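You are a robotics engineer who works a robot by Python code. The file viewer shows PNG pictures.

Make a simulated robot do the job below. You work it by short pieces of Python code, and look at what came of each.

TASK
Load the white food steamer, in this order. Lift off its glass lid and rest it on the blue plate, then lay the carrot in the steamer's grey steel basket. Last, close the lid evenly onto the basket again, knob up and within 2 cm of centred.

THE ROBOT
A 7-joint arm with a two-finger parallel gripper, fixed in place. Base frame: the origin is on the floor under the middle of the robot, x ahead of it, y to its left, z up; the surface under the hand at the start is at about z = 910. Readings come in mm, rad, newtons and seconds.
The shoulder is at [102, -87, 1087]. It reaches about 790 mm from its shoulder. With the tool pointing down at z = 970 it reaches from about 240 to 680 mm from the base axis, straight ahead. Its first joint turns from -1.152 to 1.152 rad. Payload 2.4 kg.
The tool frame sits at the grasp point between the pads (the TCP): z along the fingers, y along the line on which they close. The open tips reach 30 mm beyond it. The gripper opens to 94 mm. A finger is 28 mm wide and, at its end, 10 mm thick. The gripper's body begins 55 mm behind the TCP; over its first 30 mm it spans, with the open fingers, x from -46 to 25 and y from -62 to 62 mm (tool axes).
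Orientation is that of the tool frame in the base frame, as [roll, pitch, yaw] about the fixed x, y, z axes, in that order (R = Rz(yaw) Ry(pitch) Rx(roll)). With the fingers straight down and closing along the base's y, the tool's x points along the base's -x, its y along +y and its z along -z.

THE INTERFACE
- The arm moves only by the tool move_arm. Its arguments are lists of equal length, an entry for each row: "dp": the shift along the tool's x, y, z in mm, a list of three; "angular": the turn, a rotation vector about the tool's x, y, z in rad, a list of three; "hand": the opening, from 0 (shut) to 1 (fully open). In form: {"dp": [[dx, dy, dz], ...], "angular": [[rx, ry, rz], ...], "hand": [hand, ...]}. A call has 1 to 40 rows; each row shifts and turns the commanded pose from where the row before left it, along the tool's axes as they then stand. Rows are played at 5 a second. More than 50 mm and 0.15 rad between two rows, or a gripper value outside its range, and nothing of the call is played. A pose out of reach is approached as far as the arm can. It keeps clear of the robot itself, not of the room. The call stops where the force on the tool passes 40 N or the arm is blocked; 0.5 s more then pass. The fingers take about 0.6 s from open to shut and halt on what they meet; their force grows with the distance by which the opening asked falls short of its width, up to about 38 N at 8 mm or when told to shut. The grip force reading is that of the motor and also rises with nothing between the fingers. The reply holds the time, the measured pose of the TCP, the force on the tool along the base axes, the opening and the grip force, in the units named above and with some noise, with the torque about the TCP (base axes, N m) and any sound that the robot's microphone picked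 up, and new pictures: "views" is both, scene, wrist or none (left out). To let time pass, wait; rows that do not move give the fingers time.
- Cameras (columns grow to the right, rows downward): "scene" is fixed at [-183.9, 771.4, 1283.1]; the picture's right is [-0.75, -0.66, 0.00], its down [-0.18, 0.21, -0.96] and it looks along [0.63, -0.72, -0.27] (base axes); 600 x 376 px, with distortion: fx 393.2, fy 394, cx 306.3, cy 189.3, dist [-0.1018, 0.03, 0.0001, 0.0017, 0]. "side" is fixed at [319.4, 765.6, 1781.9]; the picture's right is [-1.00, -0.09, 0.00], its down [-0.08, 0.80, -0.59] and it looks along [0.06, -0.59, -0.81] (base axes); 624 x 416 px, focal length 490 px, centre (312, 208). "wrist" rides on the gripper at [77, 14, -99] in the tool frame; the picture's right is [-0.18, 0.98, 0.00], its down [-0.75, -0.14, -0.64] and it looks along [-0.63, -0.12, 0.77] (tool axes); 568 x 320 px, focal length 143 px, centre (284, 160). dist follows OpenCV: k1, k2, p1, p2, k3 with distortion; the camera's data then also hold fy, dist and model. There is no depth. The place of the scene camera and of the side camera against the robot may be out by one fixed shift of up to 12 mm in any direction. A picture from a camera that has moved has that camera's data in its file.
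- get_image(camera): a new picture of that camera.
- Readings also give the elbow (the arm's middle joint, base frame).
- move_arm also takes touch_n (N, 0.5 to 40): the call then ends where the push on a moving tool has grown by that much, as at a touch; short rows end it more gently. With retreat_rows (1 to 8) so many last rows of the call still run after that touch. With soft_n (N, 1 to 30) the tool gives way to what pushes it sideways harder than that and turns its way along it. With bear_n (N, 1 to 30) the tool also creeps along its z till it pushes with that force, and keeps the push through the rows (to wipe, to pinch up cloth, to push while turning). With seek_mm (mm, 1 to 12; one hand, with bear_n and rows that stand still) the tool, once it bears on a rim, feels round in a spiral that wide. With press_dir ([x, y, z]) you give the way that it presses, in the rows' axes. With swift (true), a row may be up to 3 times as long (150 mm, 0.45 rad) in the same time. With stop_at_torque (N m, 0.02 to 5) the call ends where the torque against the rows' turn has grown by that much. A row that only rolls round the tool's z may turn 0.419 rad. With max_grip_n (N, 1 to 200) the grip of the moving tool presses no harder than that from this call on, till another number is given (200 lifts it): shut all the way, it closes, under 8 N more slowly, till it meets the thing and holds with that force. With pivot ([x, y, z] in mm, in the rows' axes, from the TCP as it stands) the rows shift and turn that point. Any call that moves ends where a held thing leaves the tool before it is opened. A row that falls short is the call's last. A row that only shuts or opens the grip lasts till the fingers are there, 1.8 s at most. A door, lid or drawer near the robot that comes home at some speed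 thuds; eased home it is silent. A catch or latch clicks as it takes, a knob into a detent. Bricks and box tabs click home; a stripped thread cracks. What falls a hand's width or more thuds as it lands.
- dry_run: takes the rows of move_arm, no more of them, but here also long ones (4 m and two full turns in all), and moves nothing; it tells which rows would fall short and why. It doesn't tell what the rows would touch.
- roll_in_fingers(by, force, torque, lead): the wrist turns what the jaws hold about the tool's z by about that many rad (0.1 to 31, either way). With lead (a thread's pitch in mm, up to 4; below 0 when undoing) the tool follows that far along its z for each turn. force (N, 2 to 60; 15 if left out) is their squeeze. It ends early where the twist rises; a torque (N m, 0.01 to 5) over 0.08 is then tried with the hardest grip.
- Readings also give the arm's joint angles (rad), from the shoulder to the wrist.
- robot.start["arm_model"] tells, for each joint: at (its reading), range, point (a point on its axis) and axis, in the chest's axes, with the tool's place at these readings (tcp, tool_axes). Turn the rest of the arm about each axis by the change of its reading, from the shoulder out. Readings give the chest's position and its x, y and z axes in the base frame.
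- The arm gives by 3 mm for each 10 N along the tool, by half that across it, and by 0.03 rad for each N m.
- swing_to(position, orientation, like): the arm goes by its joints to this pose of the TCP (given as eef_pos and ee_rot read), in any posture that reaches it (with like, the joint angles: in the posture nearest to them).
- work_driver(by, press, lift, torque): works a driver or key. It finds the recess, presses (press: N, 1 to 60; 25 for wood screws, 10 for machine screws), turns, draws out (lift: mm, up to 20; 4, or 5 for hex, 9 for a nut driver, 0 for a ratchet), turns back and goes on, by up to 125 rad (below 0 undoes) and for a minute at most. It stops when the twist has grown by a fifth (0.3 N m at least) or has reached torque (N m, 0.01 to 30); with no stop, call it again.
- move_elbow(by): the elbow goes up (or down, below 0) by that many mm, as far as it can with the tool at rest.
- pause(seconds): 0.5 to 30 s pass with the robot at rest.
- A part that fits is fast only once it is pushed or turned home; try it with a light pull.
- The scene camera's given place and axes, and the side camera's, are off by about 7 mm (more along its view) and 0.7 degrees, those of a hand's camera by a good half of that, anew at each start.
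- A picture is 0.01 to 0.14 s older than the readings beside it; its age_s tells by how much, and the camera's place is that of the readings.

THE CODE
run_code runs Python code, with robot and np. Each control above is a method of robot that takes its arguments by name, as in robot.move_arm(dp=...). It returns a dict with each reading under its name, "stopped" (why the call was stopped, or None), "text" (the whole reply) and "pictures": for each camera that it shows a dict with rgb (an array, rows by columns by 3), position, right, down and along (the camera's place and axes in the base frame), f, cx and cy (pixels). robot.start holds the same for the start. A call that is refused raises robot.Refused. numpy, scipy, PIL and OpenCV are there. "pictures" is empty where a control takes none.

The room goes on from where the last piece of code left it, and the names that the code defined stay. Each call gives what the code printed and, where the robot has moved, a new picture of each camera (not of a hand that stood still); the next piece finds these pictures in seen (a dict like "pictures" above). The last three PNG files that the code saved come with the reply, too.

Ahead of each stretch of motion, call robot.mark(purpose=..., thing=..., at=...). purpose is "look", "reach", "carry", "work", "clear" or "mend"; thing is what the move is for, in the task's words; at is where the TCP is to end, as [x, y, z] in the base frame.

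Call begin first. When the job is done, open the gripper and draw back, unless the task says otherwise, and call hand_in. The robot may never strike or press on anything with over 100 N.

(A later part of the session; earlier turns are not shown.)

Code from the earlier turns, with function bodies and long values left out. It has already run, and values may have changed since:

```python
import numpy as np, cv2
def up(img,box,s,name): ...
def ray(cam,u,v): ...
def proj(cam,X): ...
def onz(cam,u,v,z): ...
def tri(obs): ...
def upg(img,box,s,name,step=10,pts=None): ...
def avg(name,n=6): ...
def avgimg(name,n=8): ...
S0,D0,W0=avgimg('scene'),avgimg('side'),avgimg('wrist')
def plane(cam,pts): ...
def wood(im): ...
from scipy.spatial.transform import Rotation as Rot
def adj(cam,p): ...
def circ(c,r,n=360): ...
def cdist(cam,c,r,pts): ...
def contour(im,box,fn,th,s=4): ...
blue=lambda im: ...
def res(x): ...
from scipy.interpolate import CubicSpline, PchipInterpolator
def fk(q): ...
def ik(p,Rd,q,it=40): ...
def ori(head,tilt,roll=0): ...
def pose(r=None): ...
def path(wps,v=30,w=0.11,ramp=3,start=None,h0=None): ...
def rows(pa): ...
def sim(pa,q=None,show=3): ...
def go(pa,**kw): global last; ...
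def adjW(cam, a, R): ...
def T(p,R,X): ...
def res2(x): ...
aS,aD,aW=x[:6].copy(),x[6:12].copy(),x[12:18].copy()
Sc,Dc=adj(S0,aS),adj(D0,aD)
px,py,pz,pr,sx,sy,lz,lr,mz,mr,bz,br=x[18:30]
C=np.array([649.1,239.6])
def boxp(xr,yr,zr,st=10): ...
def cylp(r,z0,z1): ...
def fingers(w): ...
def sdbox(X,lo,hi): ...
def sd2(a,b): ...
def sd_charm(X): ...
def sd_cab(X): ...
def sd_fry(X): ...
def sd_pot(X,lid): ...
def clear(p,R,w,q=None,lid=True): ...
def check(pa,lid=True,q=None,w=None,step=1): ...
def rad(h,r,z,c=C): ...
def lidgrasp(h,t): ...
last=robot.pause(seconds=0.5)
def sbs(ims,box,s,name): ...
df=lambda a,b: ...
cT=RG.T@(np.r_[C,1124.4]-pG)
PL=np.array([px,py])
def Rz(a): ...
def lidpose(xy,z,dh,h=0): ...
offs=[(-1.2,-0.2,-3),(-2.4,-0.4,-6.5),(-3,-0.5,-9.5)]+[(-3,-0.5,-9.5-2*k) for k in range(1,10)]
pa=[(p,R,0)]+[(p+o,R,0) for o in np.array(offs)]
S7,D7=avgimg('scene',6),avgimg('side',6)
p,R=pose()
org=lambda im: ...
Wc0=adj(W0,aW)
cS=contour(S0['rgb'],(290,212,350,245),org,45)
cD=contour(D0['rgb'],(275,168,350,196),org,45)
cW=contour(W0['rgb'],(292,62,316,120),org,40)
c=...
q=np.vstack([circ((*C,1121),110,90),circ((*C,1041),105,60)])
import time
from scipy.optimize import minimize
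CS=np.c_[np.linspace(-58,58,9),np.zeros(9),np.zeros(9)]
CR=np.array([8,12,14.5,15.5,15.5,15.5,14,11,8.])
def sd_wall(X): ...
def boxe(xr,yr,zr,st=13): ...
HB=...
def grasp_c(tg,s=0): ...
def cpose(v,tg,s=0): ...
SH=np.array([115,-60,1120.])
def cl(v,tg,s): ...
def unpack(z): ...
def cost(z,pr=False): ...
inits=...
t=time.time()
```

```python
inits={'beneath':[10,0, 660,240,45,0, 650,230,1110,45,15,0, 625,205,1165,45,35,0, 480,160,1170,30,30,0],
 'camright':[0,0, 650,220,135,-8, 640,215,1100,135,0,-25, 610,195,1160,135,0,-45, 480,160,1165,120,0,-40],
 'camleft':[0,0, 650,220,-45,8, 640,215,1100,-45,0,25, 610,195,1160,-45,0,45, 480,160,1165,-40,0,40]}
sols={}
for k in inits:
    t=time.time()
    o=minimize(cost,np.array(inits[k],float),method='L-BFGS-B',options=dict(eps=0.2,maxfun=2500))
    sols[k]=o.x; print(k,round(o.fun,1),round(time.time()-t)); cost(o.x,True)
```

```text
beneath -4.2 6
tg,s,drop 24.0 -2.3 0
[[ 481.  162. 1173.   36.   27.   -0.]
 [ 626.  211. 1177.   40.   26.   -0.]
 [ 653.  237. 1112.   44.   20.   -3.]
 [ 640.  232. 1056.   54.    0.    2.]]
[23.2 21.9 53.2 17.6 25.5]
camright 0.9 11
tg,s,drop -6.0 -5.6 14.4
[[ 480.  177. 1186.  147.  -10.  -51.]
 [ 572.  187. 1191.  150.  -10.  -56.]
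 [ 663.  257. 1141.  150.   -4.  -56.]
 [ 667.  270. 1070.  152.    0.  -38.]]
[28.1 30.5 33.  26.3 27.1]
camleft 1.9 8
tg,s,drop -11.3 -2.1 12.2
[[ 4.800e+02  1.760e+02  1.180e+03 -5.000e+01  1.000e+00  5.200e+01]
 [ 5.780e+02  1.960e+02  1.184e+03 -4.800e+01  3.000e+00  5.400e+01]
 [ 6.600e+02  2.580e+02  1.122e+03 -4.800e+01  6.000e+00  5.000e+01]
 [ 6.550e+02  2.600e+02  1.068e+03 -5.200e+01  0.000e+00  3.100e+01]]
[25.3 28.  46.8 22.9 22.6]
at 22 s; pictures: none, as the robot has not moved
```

```python
CC=np.array([390,60,925.])
res_t={}
for tg in (8,12,16,20):
    z0=sols['beneath'].copy(); z0[0]=tg; z0[[5,11,17,23]]=0
    fr=[i for i in range(24) if i not in (0,5,11,17,23)]
    def f(y):
        z=z0.copy(); z[fr]=y; return cost(z)
    o=minimize(f,z0[fr],method='L-BFGS-B',options=dict(eps=0.2,maxfun=1500))
    z=z0.copy(); z[fr]=o.x; res_t[tg]=z; cost(z,True)
    og,Rg=grasp_c(tg); p,R=pose()
    pa=path([(p+[0,-35,55],ori(88,55),.8),((365,190,1060),ori(45,15),.7),(CC+og-65*Rg[:,2],Rg,.65),(CC+og,Rg,.65)])
    qs=np.array(sim(pa,show=0)); print('q at carrot',qs[-1].round(2),'max step',np.abs(np.diff(qs,axis=0)).max(0).round(2),'min j6',qs[:,5].min().round(2),len(pa))
```

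```text
tg,s,drop 8.0 -14.7 0
[[ 480.  247. 1182.   57.   30.    0.]
 [ 594.  240. 1167.   57.   33.    0.]
 [ 627.  234. 1096.   55.   25.    0.]
 [ 624.  217. 1056.   55.    0.    0.]]
[ 7.4 10.3 64.7  4.6  4.6]
q at carrot [ 0.1  -0.42  0.34  2.46 -0.2   0.21  0.51] max step [0.16 0.18 0.12 0.08 0.32 0.12 0.35] min j6 0.21 26
tg,s,drop 12.0 -11.8 0
[[ 480.  225. 1186.   57.   33.    0.]
 [ 594.  237. 1174.   56.   34.    0.]
 [ 651.  246. 1090.   52.   24.    0.]
 [ 632.  217. 1056.   52.    0.    0.]]
[12.2 15.7 63.7 10.   9.5]
q at carrot [-0.01 -0.26  0.31  2.53 -0.54  0.11  0.8 ] max step [0.15 0.17 0.12 0.08 0.32 0.14 0.35] min j6 0.11 26
tg,s,drop 16.0 -6.8 0
[[ 480.  219. 1195.   57.   33.    0.]
 [ 598.  236. 1177.   57.   35.    0.]
 [ 651.  243. 1094.   53.   23.    0.]
 [ 635.  221. 1056.   54.    0.    0.]]
[16.3 18.4 61.5 14.5 14.1]
q at carrot [-0.56  0.62  0.32  2.54 -1.44 -0.02  1.38] max step [0.34 0.56 0.13 0.08 0.57 0.14 0.36] min j6 -0.02 26
tg,s,drop 20.0 -0.4 0
[[ 481.  204. 1195.   60.   40.    0.]
 [ 606.  226. 1185.   58.   38.    0.]
 [ 649.  241. 1106.   52.   25.    0.]
 [ 638.  224. 1056.   54.    0.    0.]]
[19.6 20.5 50.1 18.3 18.7]
q at carrot [ 0.47 -1.02  0.36  2.49 -1.65  0.18  2.18] max step [0.15 0.18 0.14 0.08 0.47 0.11 0.52] min j6 0.17 26
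at 22 s; pictures: none, as the robot has not moved
```

```python
TG=22; og,Rg=grasp_c(TG); print(CC+og)
p,R=pose(); pP,RP=p+[0,0,-1.2],R
def to_carrot(start):
    p,R=start
    return path([(p+[1,-25,45],ori(90,58),.8),((362,200,1080),ori(48,27),.72),(CC+og+[-8,0,55],Rg,.65)],v=30,w=0.12,start=start)
pa=to_carrot((pP,RP)); pb=path([(CC+og,Rg,.65)],v=14,ramp=2,start=pa[-1][:2])
qs=np.array(sim(pa+pb[1:],show=2)); print(np.abs(np.diff(qs,axis=0)).max(0).round(2))
print(len(pa+pb[1:]),robot.dry_run(**rows(pa+pb[1:]))['text'])
print({k:int(min(clear(a[0],a[1],a[2]*94,q,False)[k] for a,q in zip(pa+pb[1:],qs))) for k in ('charm','cab','fry','pot','top')})
```

```text
[381.49120447  60.         946.06000794]
0 [333. 389. 981.] [ 0.88 -1.78  0.88  1.72  2.13  0.75 -2.64] 0.0 wrist [ 337.  212. 1068.] cam [322. 266. 955.]
2 [ 333.  381. 1001.] [ 0.87 -1.76  0.8   1.76  2.06  0.7  -2.56] 0.0 wrist [ 337.  206. 1095.] cam [322. 257. 980.]
4 [ 335.  347. 1038.] [ 0.81 -1.68  0.58  1.89  1.84  0.54 -2.3 ] 0.0 wrist [ 330.  187. 1154.] cam [ 317.  222. 1033.]
6 [ 343.  306. 1058.] [ 0.65 -1.51  0.36  2.05  1.48  0.36 -1.84] 0.0 wrist [ 319.  170. 1200.] cam [ 305.  187. 1076.]
8 [ 350.  268. 1070.] [ 0.36 -1.2   0.15  2.21  0.86  0.29 -1.12] 0.0 wrist [ 311.  159. 1231.] cam [ 293.  161. 1106.]
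10 [ 358.  228. 1078.] [ 0.17 -0.93 -0.01  2.31  0.32  0.36 -0.49] 0.0 wrist [ 306.  147. 1251.] cam [ 283.  140. 1127.]
12 [ 364.  184. 1079.] [ 0.09 -0.78 -0.11  2.4   0.09  0.39 -0.14] 0.0 wrist [ 299.  124. 1256.] cam [ 272.  117. 1133.]
14 [ 368.  143. 1066.] [ 0.05 -0.62 -0.16  2.49 -0.06  0.37  0.11] 0.0 wrist [ 295.  100. 1245.] cam [ 264.   99. 1123.]
16 [ 371.  104. 1042.] [-0.   -0.46 -0.14  2.57 -0.23  0.3   0.37] 8.1 wrist [ 297.   82. 1226.] cam [ 261.   86. 1101.]
18 [ 373.   73. 1014.] [-0.02 -0.35 -0.06  2.57 -0.53  0.21  0.78] 41.1 wrist [ 311.   71. 1211.] cam [ 263.   77. 1076.]
20 [ 373.   60. 1001.] [ 0.05 -0.43  0.01  2.57 -0.82  0.19  1.17] 45.4 wrist [ 315.   66. 1199.] cam [ 265.   74. 1064.]
22 [375.  60. 987.] [ 0.29 -0.81  0.13  2.57 -1.14  0.2   1.62] 12.1 wrist [ 306.   62. 1174.] cam [ 267.   74. 1050.]
24 [379.  60. 960.] [ 0.48 -1.05  0.3   2.52 -1.59  0.2   2.13] 0.1 wrist [ 305.   60. 1143.] cam [ 271.   74. 1023.]
26 [381.  60. 946.] [ 0.59 -1.19  0.39  2.46 -1.71  0.21  2.27] 0.0 wrist [ 307.   60. 1130.] cam [ 273.   74. 1009.]
[0.15 0.19 0.12 0.09 0.34 0.1  0.39]
27 every row is in reach
{'charm': 195, 'cab': 239, 'fry': 84, 'pot': 122, 'top': 3}
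at 22 s; pictures: scene, wrist, side
```

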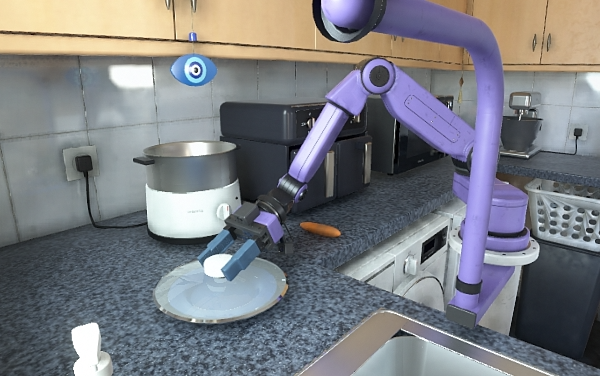

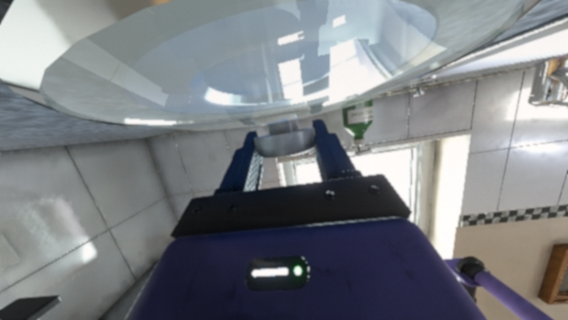

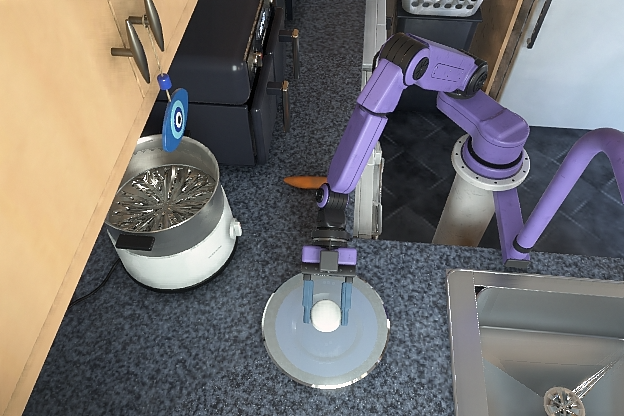

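```python
def to_carrot(start):
    p,R=start
    return path([(p+[1,-25,45],ori(90,58),.8),((385,205,1072),ori(48,26),.72),(CC+og+[0,0,50],Rg,.65)],v=30,w=0.12,start=start)
dr=robot.dry_run(**rows(to_carrot(pose())+[(CC+og,Rg,.65)]))['text']; print(dr); assert 'every row' in dr
p,R=pose()
go([(p,R,0),(pP,RP,0)])
pP,RP=pose()
robot.mark(purpose='clear',thing='glass lid',at=pP.tolist())
last=robot.move_arm(dp=[[0,0,0]],angular=[[0,0,0]],hand=[.8]); print(last['text'])
W8=avgimg('wrist',3); r8=last
robot.mark(purpose='reach',thing='carrot',at=(CC+og).tolist())
go(to_carrot(pose()))
S9,D9,W9=avgimg('scene',6),avgimg('side',6),avgimg('wrist',4); r9=last
p9,R9=pose(); W9c=adjW(W9,aW,R9)
upg(W9['rgb'],(170,20,400,220),5,'a.png',pts=proj(W9c,CC+CS*65/58))
upg(S9['rgb'],(140,130,400,335),5,'b.png')
```

```text
every row is in reach
time: 22.0
eef_pos: [332.8, 389.5, 981.9]
ee_rot: [-3.135, 1.12, -1.537]
force: [-0.2, -1.5, 0.8]
ft_torque: [-0.06, 0.04, -0.09]
grip_width: 54.5
grasp_force: 38.4
joint angles: [0.88, -1.777, 0.883, 1.717, 2.133, 0.754, -2.639]
elbow: [235.4, 85.2, 1285.2]
joints allow a turn about the tool's z of: [5.934, -0.524]
chest position: [-0.1, 1.1, 1119.8]
chest axes: [[1.0, 0.0, 0.0], [0.0, 1.0, 0.0], [0.0, 0.0, 1.0]]
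time: 23.2
eef_pos: [332.7, 389.6, 981.9]
ee_rot: [-3.134, 1.117, -1.537]
force: [0.5, 0.7, -0.2]
mean force: [-0.01, 0.16, 0.1]
ft_torque: [-0.02, 0.02, -0.03]
grip_width: 74.6
grasp_force: 0.0
joint angles: [0.88, -1.777, 0.883, 1.717, 2.133, 0.754, -2.639]
elbow: [235.4, 85.2, 1285.2]
joints allow a turn about the tool's z of: [5.934, -0.524]
chest position: [-0.1, 1.1, 1119.8]
chest axes: [[1.0, 0.0, 0.0], [0.0, 1.0, 0.0], [0.0, 0.0, 1.0]]
time: 27.8
eef_pos: [383.2, 59.8, 995.2]
ee_rot: [3.139, 0.383, -3.141]
force: [0.4, -0.2, 0.3]
ft_torque: [0.02, 0.04, -0.01]
grip_width: 60.5
grasp_force: 0.1
joint angles: [0.278, -0.77, 0.112, 2.559, -0.951, 0.215, 1.398]
elbow: [183.1, -9.3, 1406.0]
joints allow a turn about the tool's z of: [1.571, -4.363]
chest position: [-0.1, 1.1, 1119.8]
chest axes: [[1.0, 0.0, 0.0], [0.0, 1.0, 0.0], [0.0, 0.0, 1.0]]
at 28 s; pictures: scene, wrist, side, a.png, b.png
```

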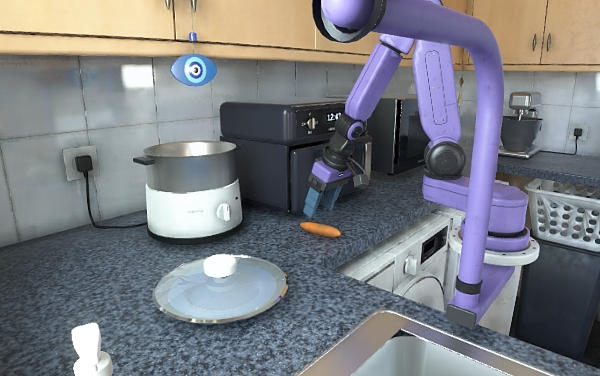

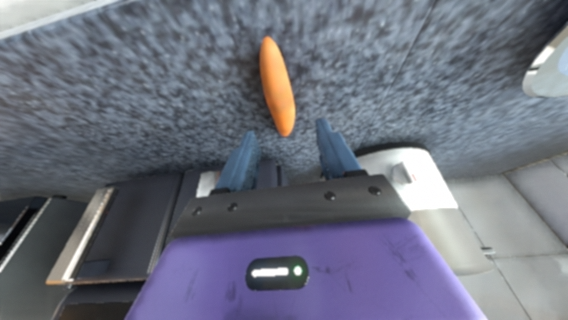

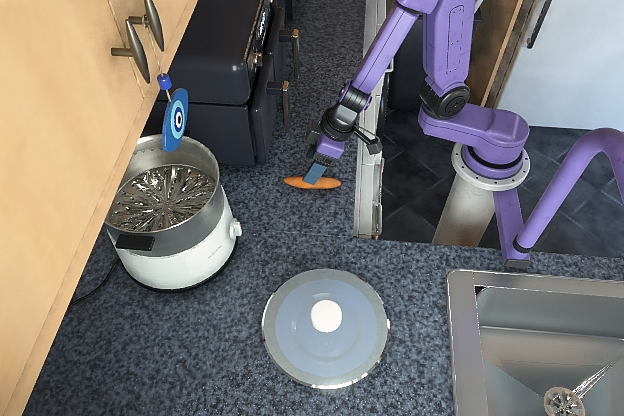

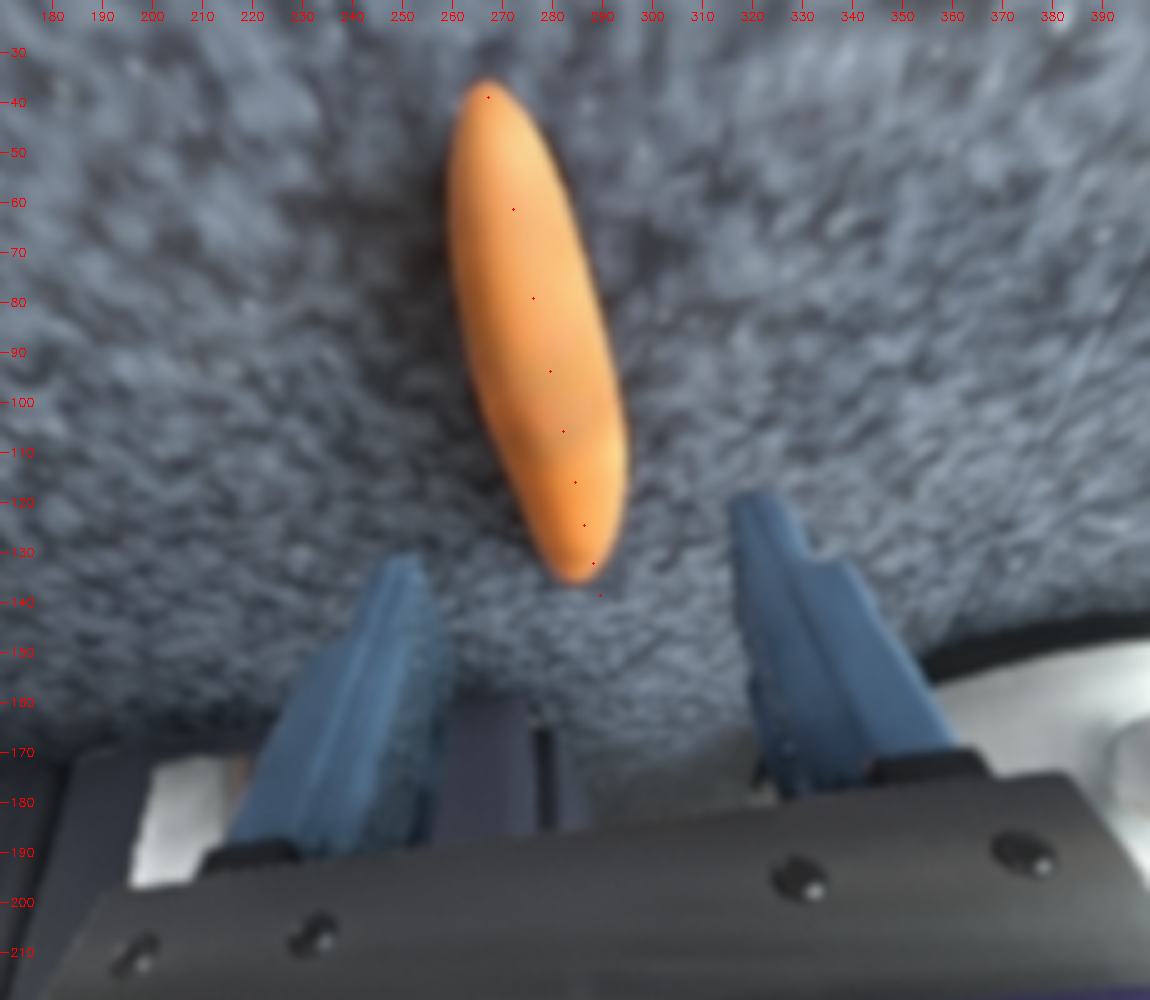

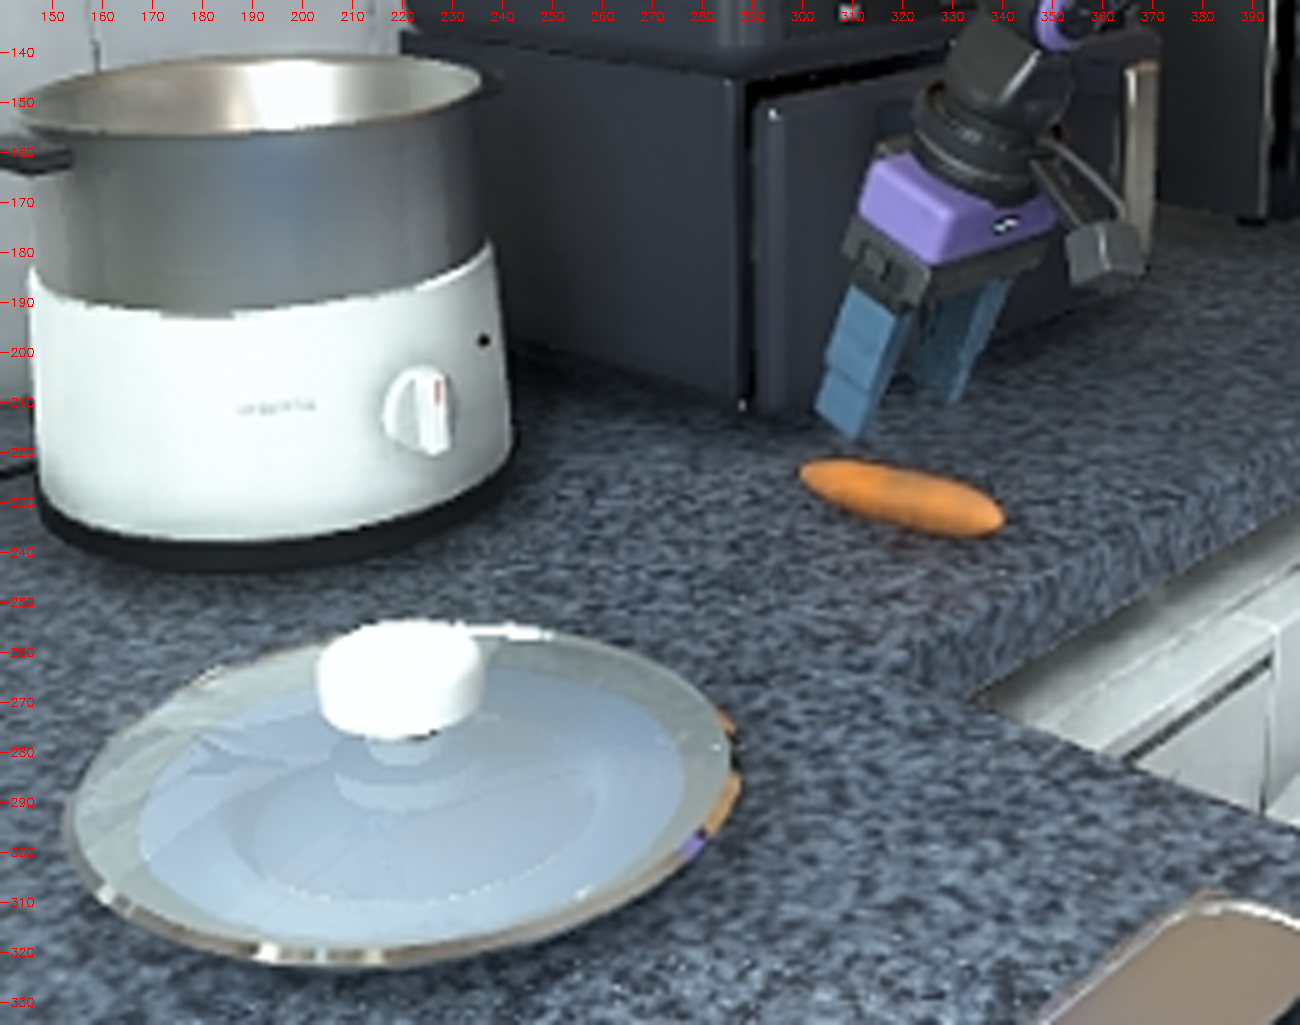

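```python
c9=contour(W9['rgb'],(250,25,305,145),org,45)
for z in (922,925,928):
    Xs=np.array([onz(W9c,u,v,z) for u,v in c9]); print(z,Xs[:,0].min().round(1),Xs[:,0].max().round(1))
Xs=np.array([onz(W9c,u,v,924) for u,v in c9])
for xx in range(330,452,10):
    s=Xs[np.abs(Xs[:,0]-xx)<2]; print('  ',xx,((s[:,1].min()+s[:,1].max())/2).round(1),np.ptp(s[:,1]).round(1))
def ortho(cam,z,xr=(300,440),yr=(95,220)):
    gx,gy=np.meshgrid(np.arange(*xr,1.),np.arange(*yr,1.)); uv=proj(cam,np.c_[gx.ravel(),gy.ravel(),np.full(gx.size,z)]).reshape(*gx.shape,2).astype(np.float32)
    g=cv2.remap(cam['rgb'].mean(2).astype(np.float32),uv[...,0],uv[...,1],cv2.INTER_LINEAR)
    return cv2.GaussianBlur(g,(0,0),1.5)-cv2.GaussianBlur(g,(0,0),8)
for z in (904,907,910,913,916):
    a=ortho(W9c,z); out=[]
    for cam in (Dc,Wc0,Sc):
        m=cv2.matchTemplate(ortho(cam,z),a[15:-15,15:-15],cv2.TM_CCOEFF_NORMED); _,mx,_,loc=cv2.minMaxLoc(m); out.append((round(mx,2),loc[0]-15,loc[1]-15))
    print(z,out)
```

```text
922 324.1 451.3
925 323.0 447.4
928 321.9 443.5
   330 59.5 14.9
   340 59.0 21.4
   350 58.6 25.3
   360 58.7 27.7
   370 58.5 29.6
   380 58.6 31.5
   390 59.0 31.5
   400 59.2 30.8
   410 59.1 29.0
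   420 58.0 26.4
   430 57.2 23.3
   440 56.1 17.1
   450 54.8 3.4
904 [(0.53, -1, -6), (0.52, -3, -1), (0.48, 9, -14)]
907 [(0.54, 1, -2), (0.52, -2, 0), (0.49, 6, -7)]
910 [(0.54, 2, 2), (0.52, 0, 1), (0.5, 4, 0)]
913 [(0.53, 4, 6), (0.52, 1, 2), (0.51, 2, 6)]
916 [(0.49, 6, 9), (0.5, 2, 3), (0.5, -1, 13)]
at 28 s; pictures: none, as the robot has not moved
```

```python
CC=np.array([387,58.8,925.3]); Rg1=ori(-1,TG)
pb=path([(CC+og,Rg1,.65)],v=14,ramp=2)
robot.mark(purpose='reach',thing='carrot',at=(CC+og).tolist())
go(pb)
assert last['stopped'] is None and np.linalg.norm(pose()[0]-(CC+og))<4
last=robot.move_arm(dp=[[0,0,0]],angular=[[0,0,0]],hand=[0],max_grip_n=20); print(last['text'])
W10=avgimg('wrist',3); S10=avgimg('scene',4); r10=last
upg(W10['rgb'],(170,20,400,220),4,'a.png')
upg(S10['rgb'],(270,160,390,260),8,'b.png')
```

```text
time: 29.5
eef_pos: [376.9, 58.4, 945.2]
ee_rot: [-3.139, 0.384, 3.126]
force: [-0.7, 0.6, 0.2]
ft_torque: [0.0, -0.06, -0.01]
grip_width: 60.5
grasp_force: 0.0
joint angles: [0.689, -1.318, 0.407, 2.424, -1.574, 0.227, 2.182]
elbow: [217.9, -0.1, 1379.9]
joints allow a turn about the tool's z of: [1.396, -5.585]
chest position: [-0.1, 1.1, 1119.8]
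chest axes: [[1.0, 0.0, 0.0], [0.0, 1.0, 0.0], [0.0, 0.0, 1.0]]
time: 31.4
eef_pos: [376.9, 58.4, 945.3]
ee_rot: [-3.139, 0.384, 3.126]
force: [-0.6, 1.0, 0.2]
mean force: [0.08, -0.06, 0.15]
ft_torque: [0.02, 0.02, -0.02]
grip_width: 28.4
grasp_force: 17.6
joint angles: [0.689, -1.318, 0.405, 2.424, -1.574, 0.229, 2.182]
elbow: [217.9, -0.1, 1379.9]
joints allow a turn about the tool's z of: [1.396, -5.585]
chest position: [-0.1, 1.1, 1119.8]
chest axes: [[1.0, 0.0, 0.0], [0.0, 1.0, 0.0], [0.0, 0.0, 1.0]]
at 31 s; pictures: scene, wrist, side, a.png, b.png
```

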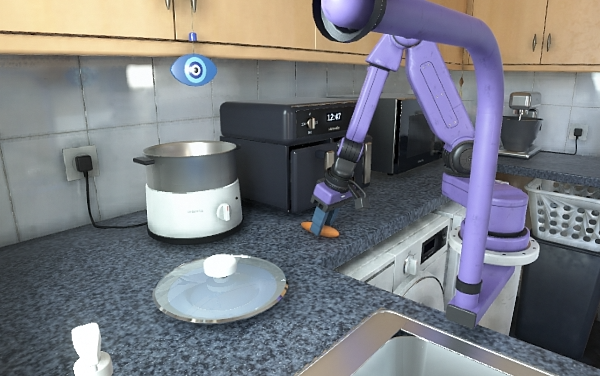

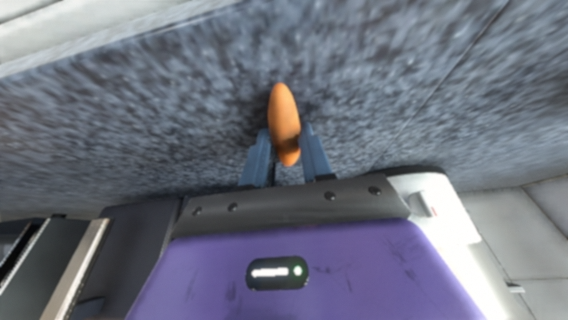

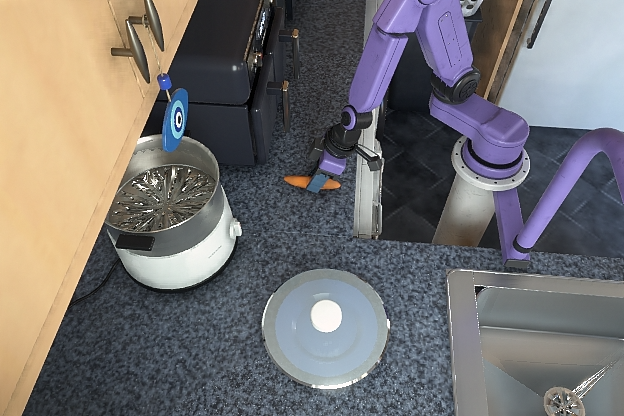

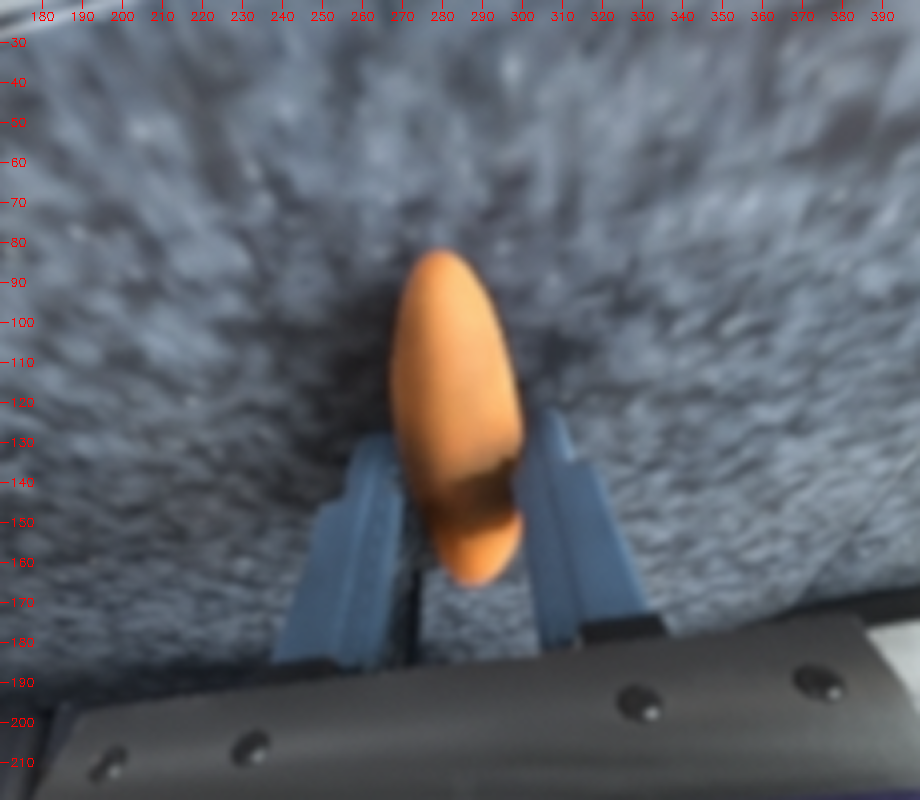

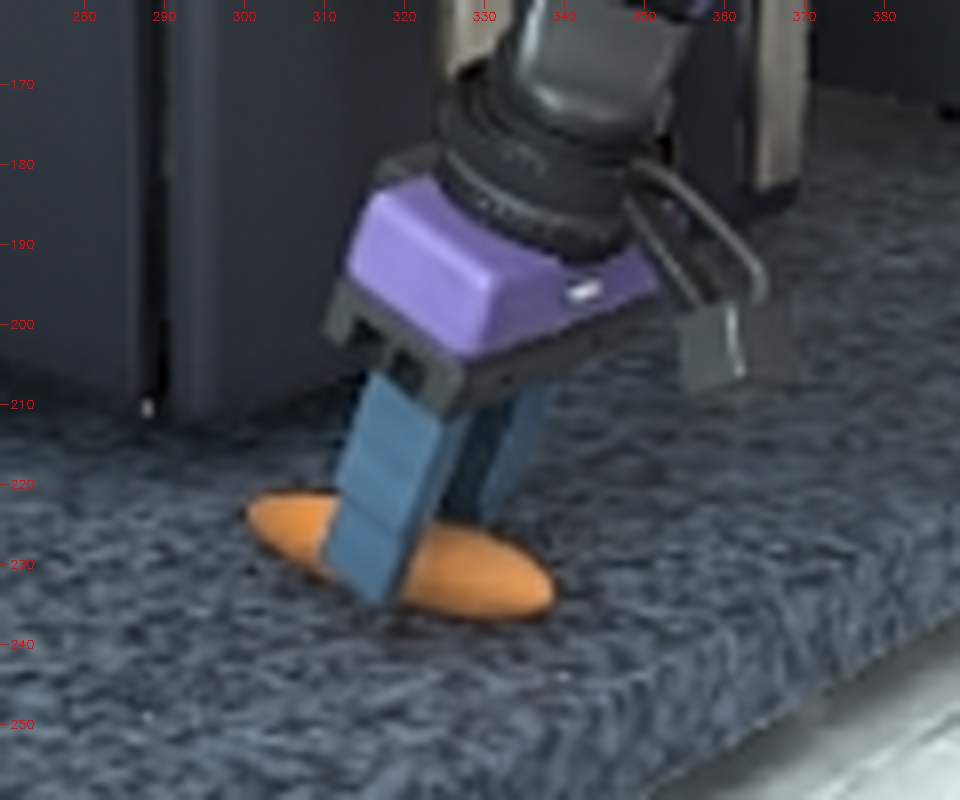

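```python
pC,RC=pose(); csT=((np.array([387,58.6,924.3])+CS@Rz(-1).T)-pC)@RC; print(csT[4])
def cp(c,head,tilt,h=0):
    R=ori(head,tilt); return (np.array(c,float)-R@csT[4],R,h)
def cl2(p,R,carrot=True):
    w=p-198*R[:,2]
    d=w-SH; L=np.linalg.norm(d); el=np.arcsin(d[2]/L)-np.arccos(min(1,(L*L+270**2-292**2)/(2*L*270)))-0.1; hd=d[:2]/np.linalg.norm(d[:2])
    F=w-np.outer([30,60,90,130],np.r_[hd*np.cos(el),np.sin(el)])
    X=np.vstack([p+HB[:,:3]@R.T,F]); r=np.r_[HB[:,3],[34]*4]
    if carrot: X=np.vstack([X,p+csT@R.T]); r=np.r_[r,CR]
    return np.array([(sd_charm(X)-r).min(),(sd_cab(X)-r).min(),(sd_fry(X)-r).min(),(sd_wall(X)-r).min(),568-L])
def mk(z):
    return [cp((398,66,985),2,22),cp(z[0:3],*z[3:5]),cp(z[5:8],*z[8:10]),cp(z[10:13],*z[13:15]),cp(z[15:18],*z[18:20]),cp((z[20],z[21],1066),z[22],TG+1)]
def dense(wps,n=6):
    Ps=np.array([pC]+[a[0] for a in wps]); Rs=Rot.from_matrix([RC]+[a[1] for a in wps])
    d=np.maximum(np.linalg.norm(np.diff(Ps,axis=0),axis=1)/24,(Rs[:-1].inv()*Rs[1:]).magnitude()/0.09); s=np.r_[0,np.cumsum(d)]
    ss=np.interp(np.linspace(1,len(wps),n*(len(wps)-1)+1),np.arange(len(s)),s)
    return PchipInterpolator(s,Ps)(ss),(Rot.from_rotvec(PchipInterpolator(s,(Rs*Rs[0].inv()).as_rotvec())(ss))*Rs[0]).as_matrix(),d
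def cost2(z,pr=False):
    pp,RR,d=dense(mk(z),5)
    c=np.array([cl2(p,R) for p,R in zip(pp,RR)]+[cl2(pp[-1]-[0,0,11],RR[-1])])
    c[:8,3]-=20
    if pr: print(z.round(0)); print(c.min(0).round(1),d.round(1))
    return np.log(np.exp(-c/3).sum())*3+0.08*np.sum(d**2)
z0=np.array([425,130,1120,25,36, 520,180,1185,40,50, 622,213,1178,44,50, 652,238,1110,48,43, 640,229,54.])
o=minimize(cost2,z0,method='L-BFGS-B',options=dict(eps=0.2,maxfun=1500)); zc=o.x; cost2(zc,True)
pc=path(mk(zc),v=24,w=0.09)
qs=sim(pc,show=0)
for i,(a,q) in enumerate(zip(pc,qs)): print(i,a[0].round(0),q.round(2),cl2(a[0],a[1]).round(0))
print(robot.dry_run(**rows(pc+[(pc[-1][0]-[0,0,14],pc[-1][1],0)]))['text'])
```

```text
[-1.4931478   0.4177403  23.25179569]
[ 426.  130. 1119.   25.   36.  520.  180. 1185.   40.   50.  622.  213.
 1178.   43.   53.  650.  239. 1109.   46.   43.  641.  229.   56.]
[22.8 17.9 47.9 17.6 23.3] [2.6 6.1 5.  4.4 3.2 4.3]
0 [377.  58. 945.] [ 0.69 -1.32  0.41  2.43 -1.58  0.23  2.18] [281. 277.  51. 153. 345.]
1 [378.  59. 951.] [ 0.65 -1.26  0.37  2.44 -1.53  0.23  2.13] [279. 278.  50. 152. 344.]
2 [380.  59. 962.] [ 0.54 -1.14  0.31  2.48 -1.43  0.22  2.  ] [273. 278.  49. 150. 341.]
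3 [383.  61. 979.] [ 0.38 -0.92  0.2   2.53 -1.23  0.2   1.72] [264. 276.  48. 146. 335.]
4 [ 387.   65. 1002.] [ 0.25 -0.72  0.09  2.54 -0.8   0.23  1.2 ] [253. 261.  48. 140. 326.]
5 [ 391.   69. 1025.] [ 0.28 -0.77  0.02  2.49 -0.55  0.31  0.92] [243. 249.  50. 132. 316.]
6 [ 394.   77. 1046.] [ 0.31 -0.83 -0.03  2.45 -0.44  0.36  0.78] [228. 242.  57. 122. 309.]
7 [ 397.   86. 1068.] [ 0.33 -0.87 -0.08  2.41 -0.38  0.4   0.68] [216. 234.  68. 112. 302.]
8 [ 400.   96. 1088.] [ 0.35 -0.91 -0.12  2.38 -0.34  0.43  0.59] [205. 221.  75. 101. 295.]
9 [ 404.  106. 1108.] [ 0.37 -0.95 -0.15  2.34 -0.31  0.43  0.5 ] [193. 210.  78.  90. 288.]
10 [ 408.  117. 1127.] [ 0.39 -0.99 -0.16  2.3  -0.26  0.43  0.41] [177. 200.  84.  79. 280.]
11 [ 417.  128. 1145.] [ 0.43 -1.02 -0.16  2.24 -0.2   0.42  0.29] [152. 185.  86.  70. 270.]
12 [ 430.  137. 1161.] [ 0.48 -1.07 -0.12  2.17 -0.1   0.39  0.13] [126. 167.  80.  64. 258.]
13 [ 447.  145. 1175.] [ 0.55 -1.11 -0.07  2.09  0.04  0.37 -0.05] [102. 147.  76.  64. 244.]
14 [ 466.  152. 1187.] [ 0.61 -1.15 -0.    2.    0.2   0.35 -0.26] [ 80. 127.  69.  64. 230.]
15 [ 486.  160. 1195.] [ 0.67 -1.18  0.07  1.9   0.36  0.35 -0.45] [ 62. 107.  61.  61. 215.]
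16 [ 507.  168. 1199.] [ 0.7  -1.19  0.15  1.81  0.47  0.36 -0.58] [ 53.  88.  57.  54. 199.]
17 [ 530.  175. 1198.] [ 0.71 -1.18  0.22  1.72  0.55  0.37 -0.67] [ 51.  73.  55.  43. 183.]
18 [ 552.  181. 1197.] [ 0.7  -1.16  0.3   1.64  0.6   0.38 -0.73] [ 41.  58.  57.  33. 166.]
19 [ 574.  187. 1196.] [ 0.69 -1.13  0.37  1.55  0.63  0.41 -0.77] [ 30.  44.  61.  25. 148.]
20 [ 596.  194. 1193.] [ 0.67 -1.09  0.44  1.45  0.65  0.43 -0.8 ] [ 28.  38.  64.  21. 130.]
21 [ 615.  204. 1185.] [ 0.63 -1.05  0.51  1.37  0.64  0.46 -0.8 ] [ 27.  36.  72.  24. 112.]
22 [ 626.  214. 1167.] [ 0.58 -1.    0.57  1.31  0.6   0.49 -0.78] [ 31.  31.  71.  29. 100.]
23 [ 634.  221. 1147.] [ 0.54 -0.96  0.62  1.27  0.56  0.52 -0.75] [40. 27. 71. 38. 88.]
24 [ 638.  226. 1125.] [ 0.49 -0.9   0.68  1.22  0.5   0.58 -0.72] [44. 27. 71. 27. 76.]
25 [ 638.  226. 1111.] [ 0.44 -0.85  0.71  1.17  0.43  0.67 -0.69] [38. 26. 71. 24. 65.]
26 [ 638.  226. 1100.] [ 0.4  -0.8   0.75  1.12  0.37  0.77 -0.67] [33. 24. 70. 22. 54.]
27 [ 637.  224. 1093.] [ 0.35 -0.75  0.78  1.05  0.32  0.88 -0.67] [28. 22. 71. 21. 42.]
28 [ 637.  222. 1089.] [ 0.32 -0.71  0.81  1.    0.28  0.96 -0.67] [25. 21. 68. 21. 32.]
29 [ 636.  221. 1087.] [ 0.29 -0.69  0.82  0.96  0.26  1.02 -0.67] [23. 19. 67. 21. 26.]
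30 [ 636.  220. 1087.] [ 0.28 -0.67  0.83  0.94  0.25  1.05 -0.67] [23. 18. 66. 21. 23.]
every row is in reach
at 31 s; pictures: scene, wrist, side
```

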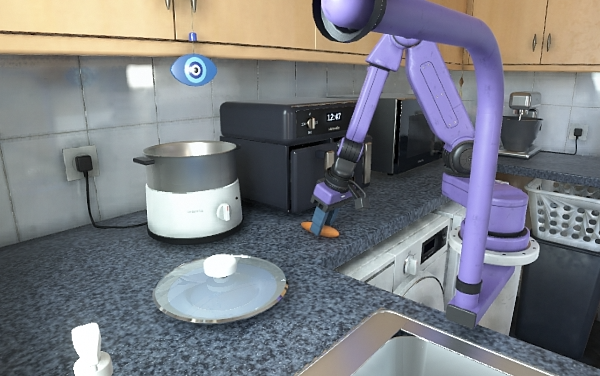

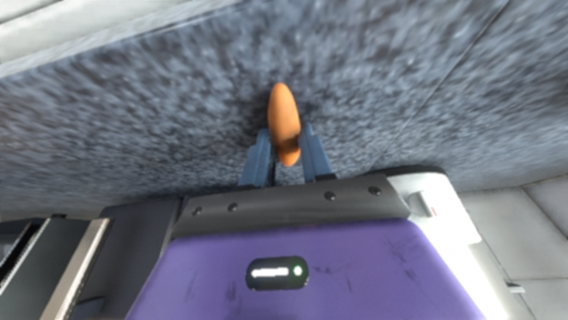

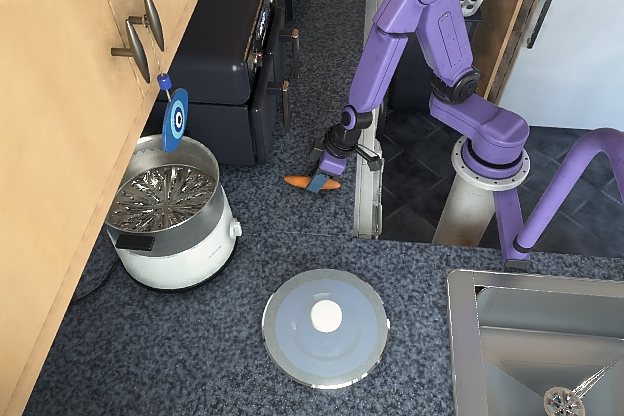

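```python
wp=mk(zc)
robot.mark(purpose='carry',thing='carrot',at=(wp[-1][0]-[0,0,10]).tolist())
go(path(wp[:3],v=28,w=0.1))
W11=avgimg('wrist',3); S11=avgimg('scene',4); r11=last
p,R=pose()
sbs([W10['rgb'],W11['rgb']],(200,50,380,200),4,'a.png')
upg(S11['rgb'],(130,30,340,200),6,'b.png',pts=proj(Sc,p+csT@R.T))
```

```text
time: 35.1
eef_pos: [506.1, 167.6, 1198.9]
ee_rot: [3.137, 0.874, -2.441]
force: [-0.1, 0.3, -0.4]
ft_torque: [0.0, 0.04, -0.01]
grip_width: 28.4
grasp_force: 18.0
joint angles: [0.719, -1.216, 0.155, 1.803, 0.475, 0.358, -0.579]
elbow: [160.5, -52.9, 1402.8]
joints allow a turn about the tool's z of: [4.189, -2.443]
chest position: [-0.1, 1.1, 1119.8]
chest axes: [[1.0, 0.0, 0.0], [0.0, 1.0, 0.0], [0.0, 0.0, 1.0]]
at 35 s; pictures: scene, wrist, side, a.png, b.png
```

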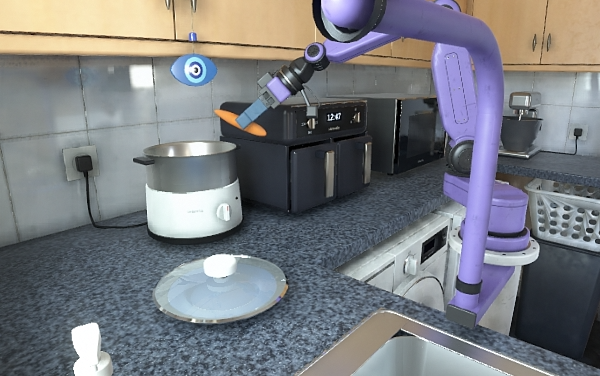

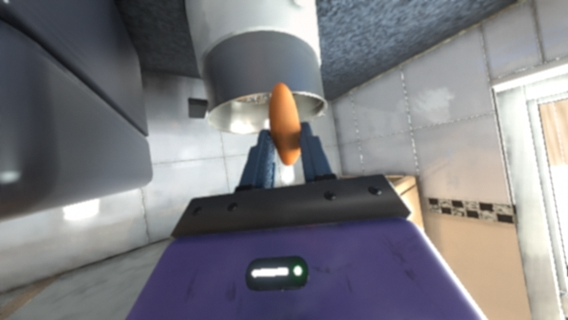

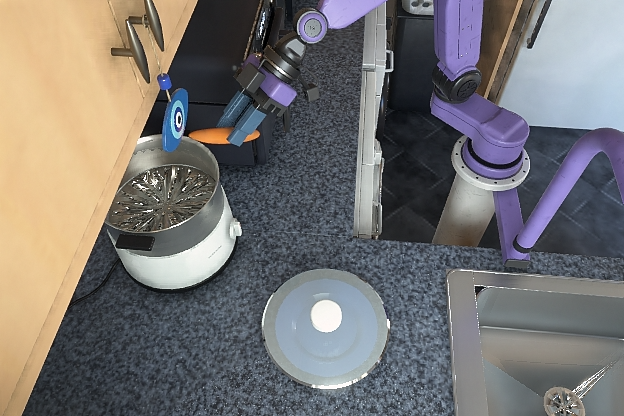

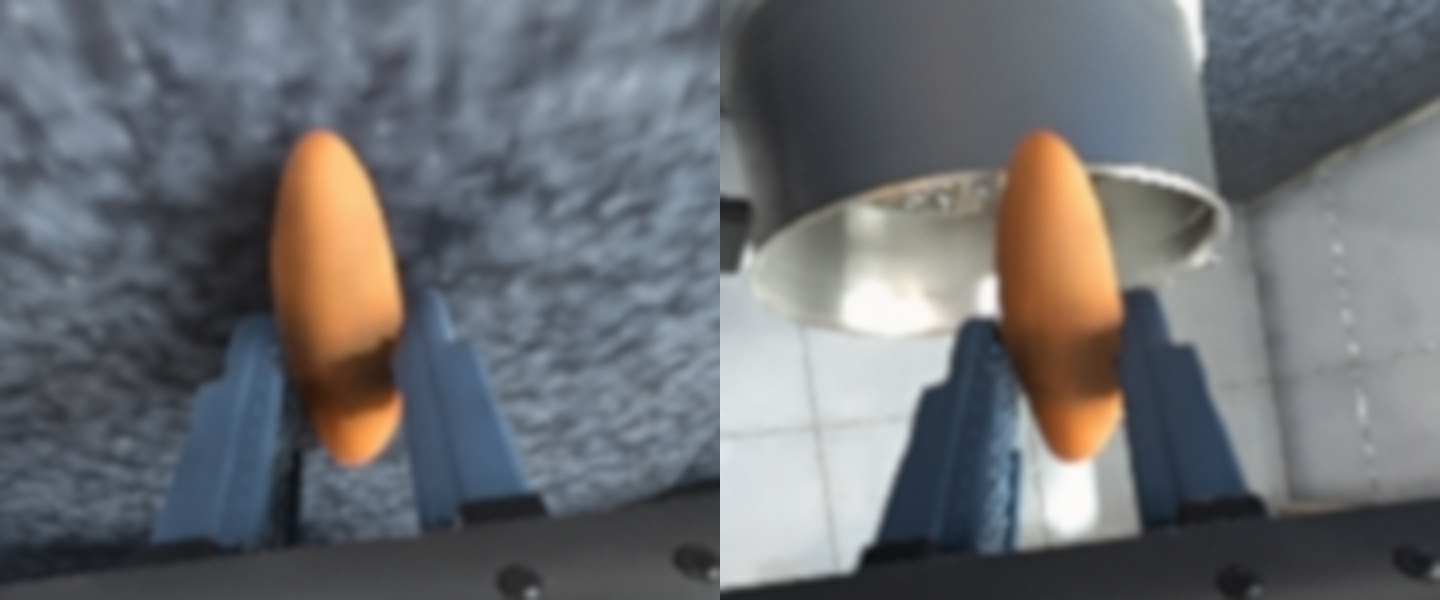

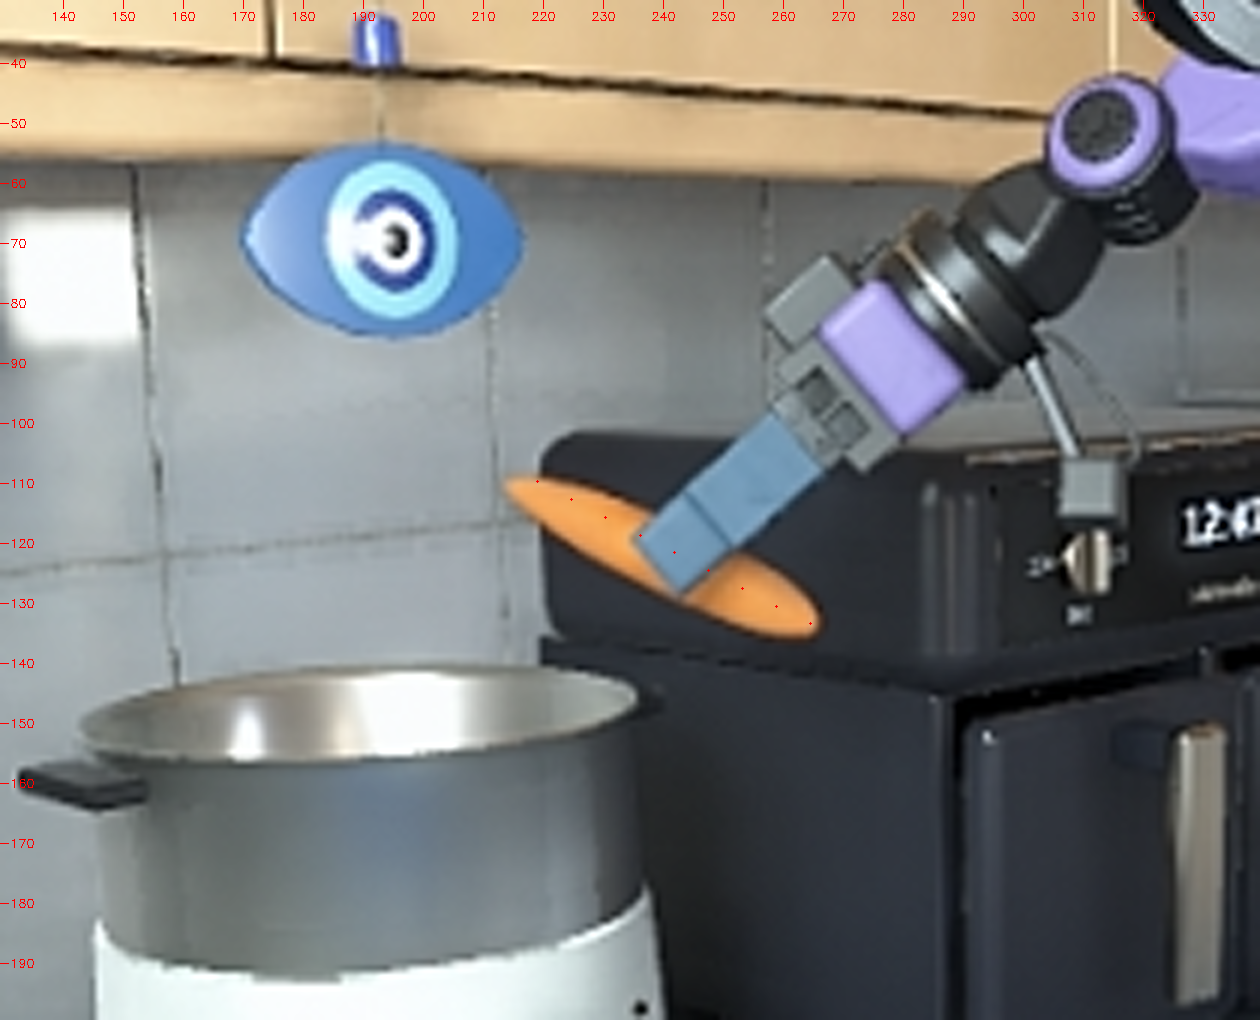

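```python
pc=path(wp[3:],v=20,w=0.075)
c=np.array([cl2(a[0],a[1]) for a in pc]); print(len(pc),c.min(0).round(1)); assert c.min()>15
dr=robot.dry_run(**rows(pc+[(pc[-1][0]-[0,0,16],pc[-1][1],0)]))['text']; print(dr); assert 'every row' in dr
robot.mark(purpose='carry',thing='carrot',at=(wp[-1][0]-[0,0,10]).tolist())
go(pc)
if last['stopped'] is None and np.linalg.norm(last['force'])<3:
    p,R=pose()
    go([(p,R,0)]+[(p-[0,0,2*k],R,0) for k in range(1,10)],touch_n=2.5)
W12=avgimg('wrist',3); S12=avgimg('scene',4); D12=avgimg('side',4); r12=last
p,R=pose(); print(p+R@csT[4])
upg(S12['rgb'],(130,30,340,200),6,'b.png')
upg(D12['rgb'],(95,60,275,270),5,'a.png')
```

```text
19 [22.8 17.9 52.7 21.1 23.3]
every row is in reach
time: 38.9
eef_pos: [634.5, 219.9, 1087.5]
ee_rot: [-3.141, 0.399, -2.168]
force: [-0.2, 0.4, -1.0]
ft_torque: [-0.02, 0.01, -0.01]
grip_width: 28.4
grasp_force: 17.6
joint angles: [0.307, -0.709, 0.843, 0.918, 0.244, 1.051, -0.66]
elbow: [345.4, 50.6, 1294.1]
joints allow a turn about the tool's z of: [3.84, -2.443]
chest position: [-0.1, 1.1, 1119.8]
chest axes: [[1.0, 0.0, 0.0], [0.0, 1.0, 0.0], [0.0, 0.0, 1.0]]
time: 41.1
eef_pos: [636.0, 220.1, 1074.1]
ee_rot: [-3.14, 0.402, -2.17]
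force: [-0.6, -0.6, 0.7]
ft_torque: [0.0, -0.01, 0.03]
grip_width: 28.4
grasp_force: 18.2
joint angles: [0.318, -0.721, 0.853, 0.944, 0.25, 1.012, -0.667]
elbow: [345.3, 49.8, 1288.7]
joints allow a turn about the tool's z of: [3.84, -2.443]
chest position: [-0.1, 1.1, 1119.8]
chest axes: [[1.0, 0.0, 0.0], [0.0, 1.0, 0.0], [0.0, 0.0, 1.0]]
stopped in row 9: the force on the tool changed by as much as was asked; the commanded pose now lies on the row's line, as far along as the tool got
[ 641.5915862   228.96221297 1053.28545352]
at 41 s; pictures: scene, wrist, side, b.png, a.png
```

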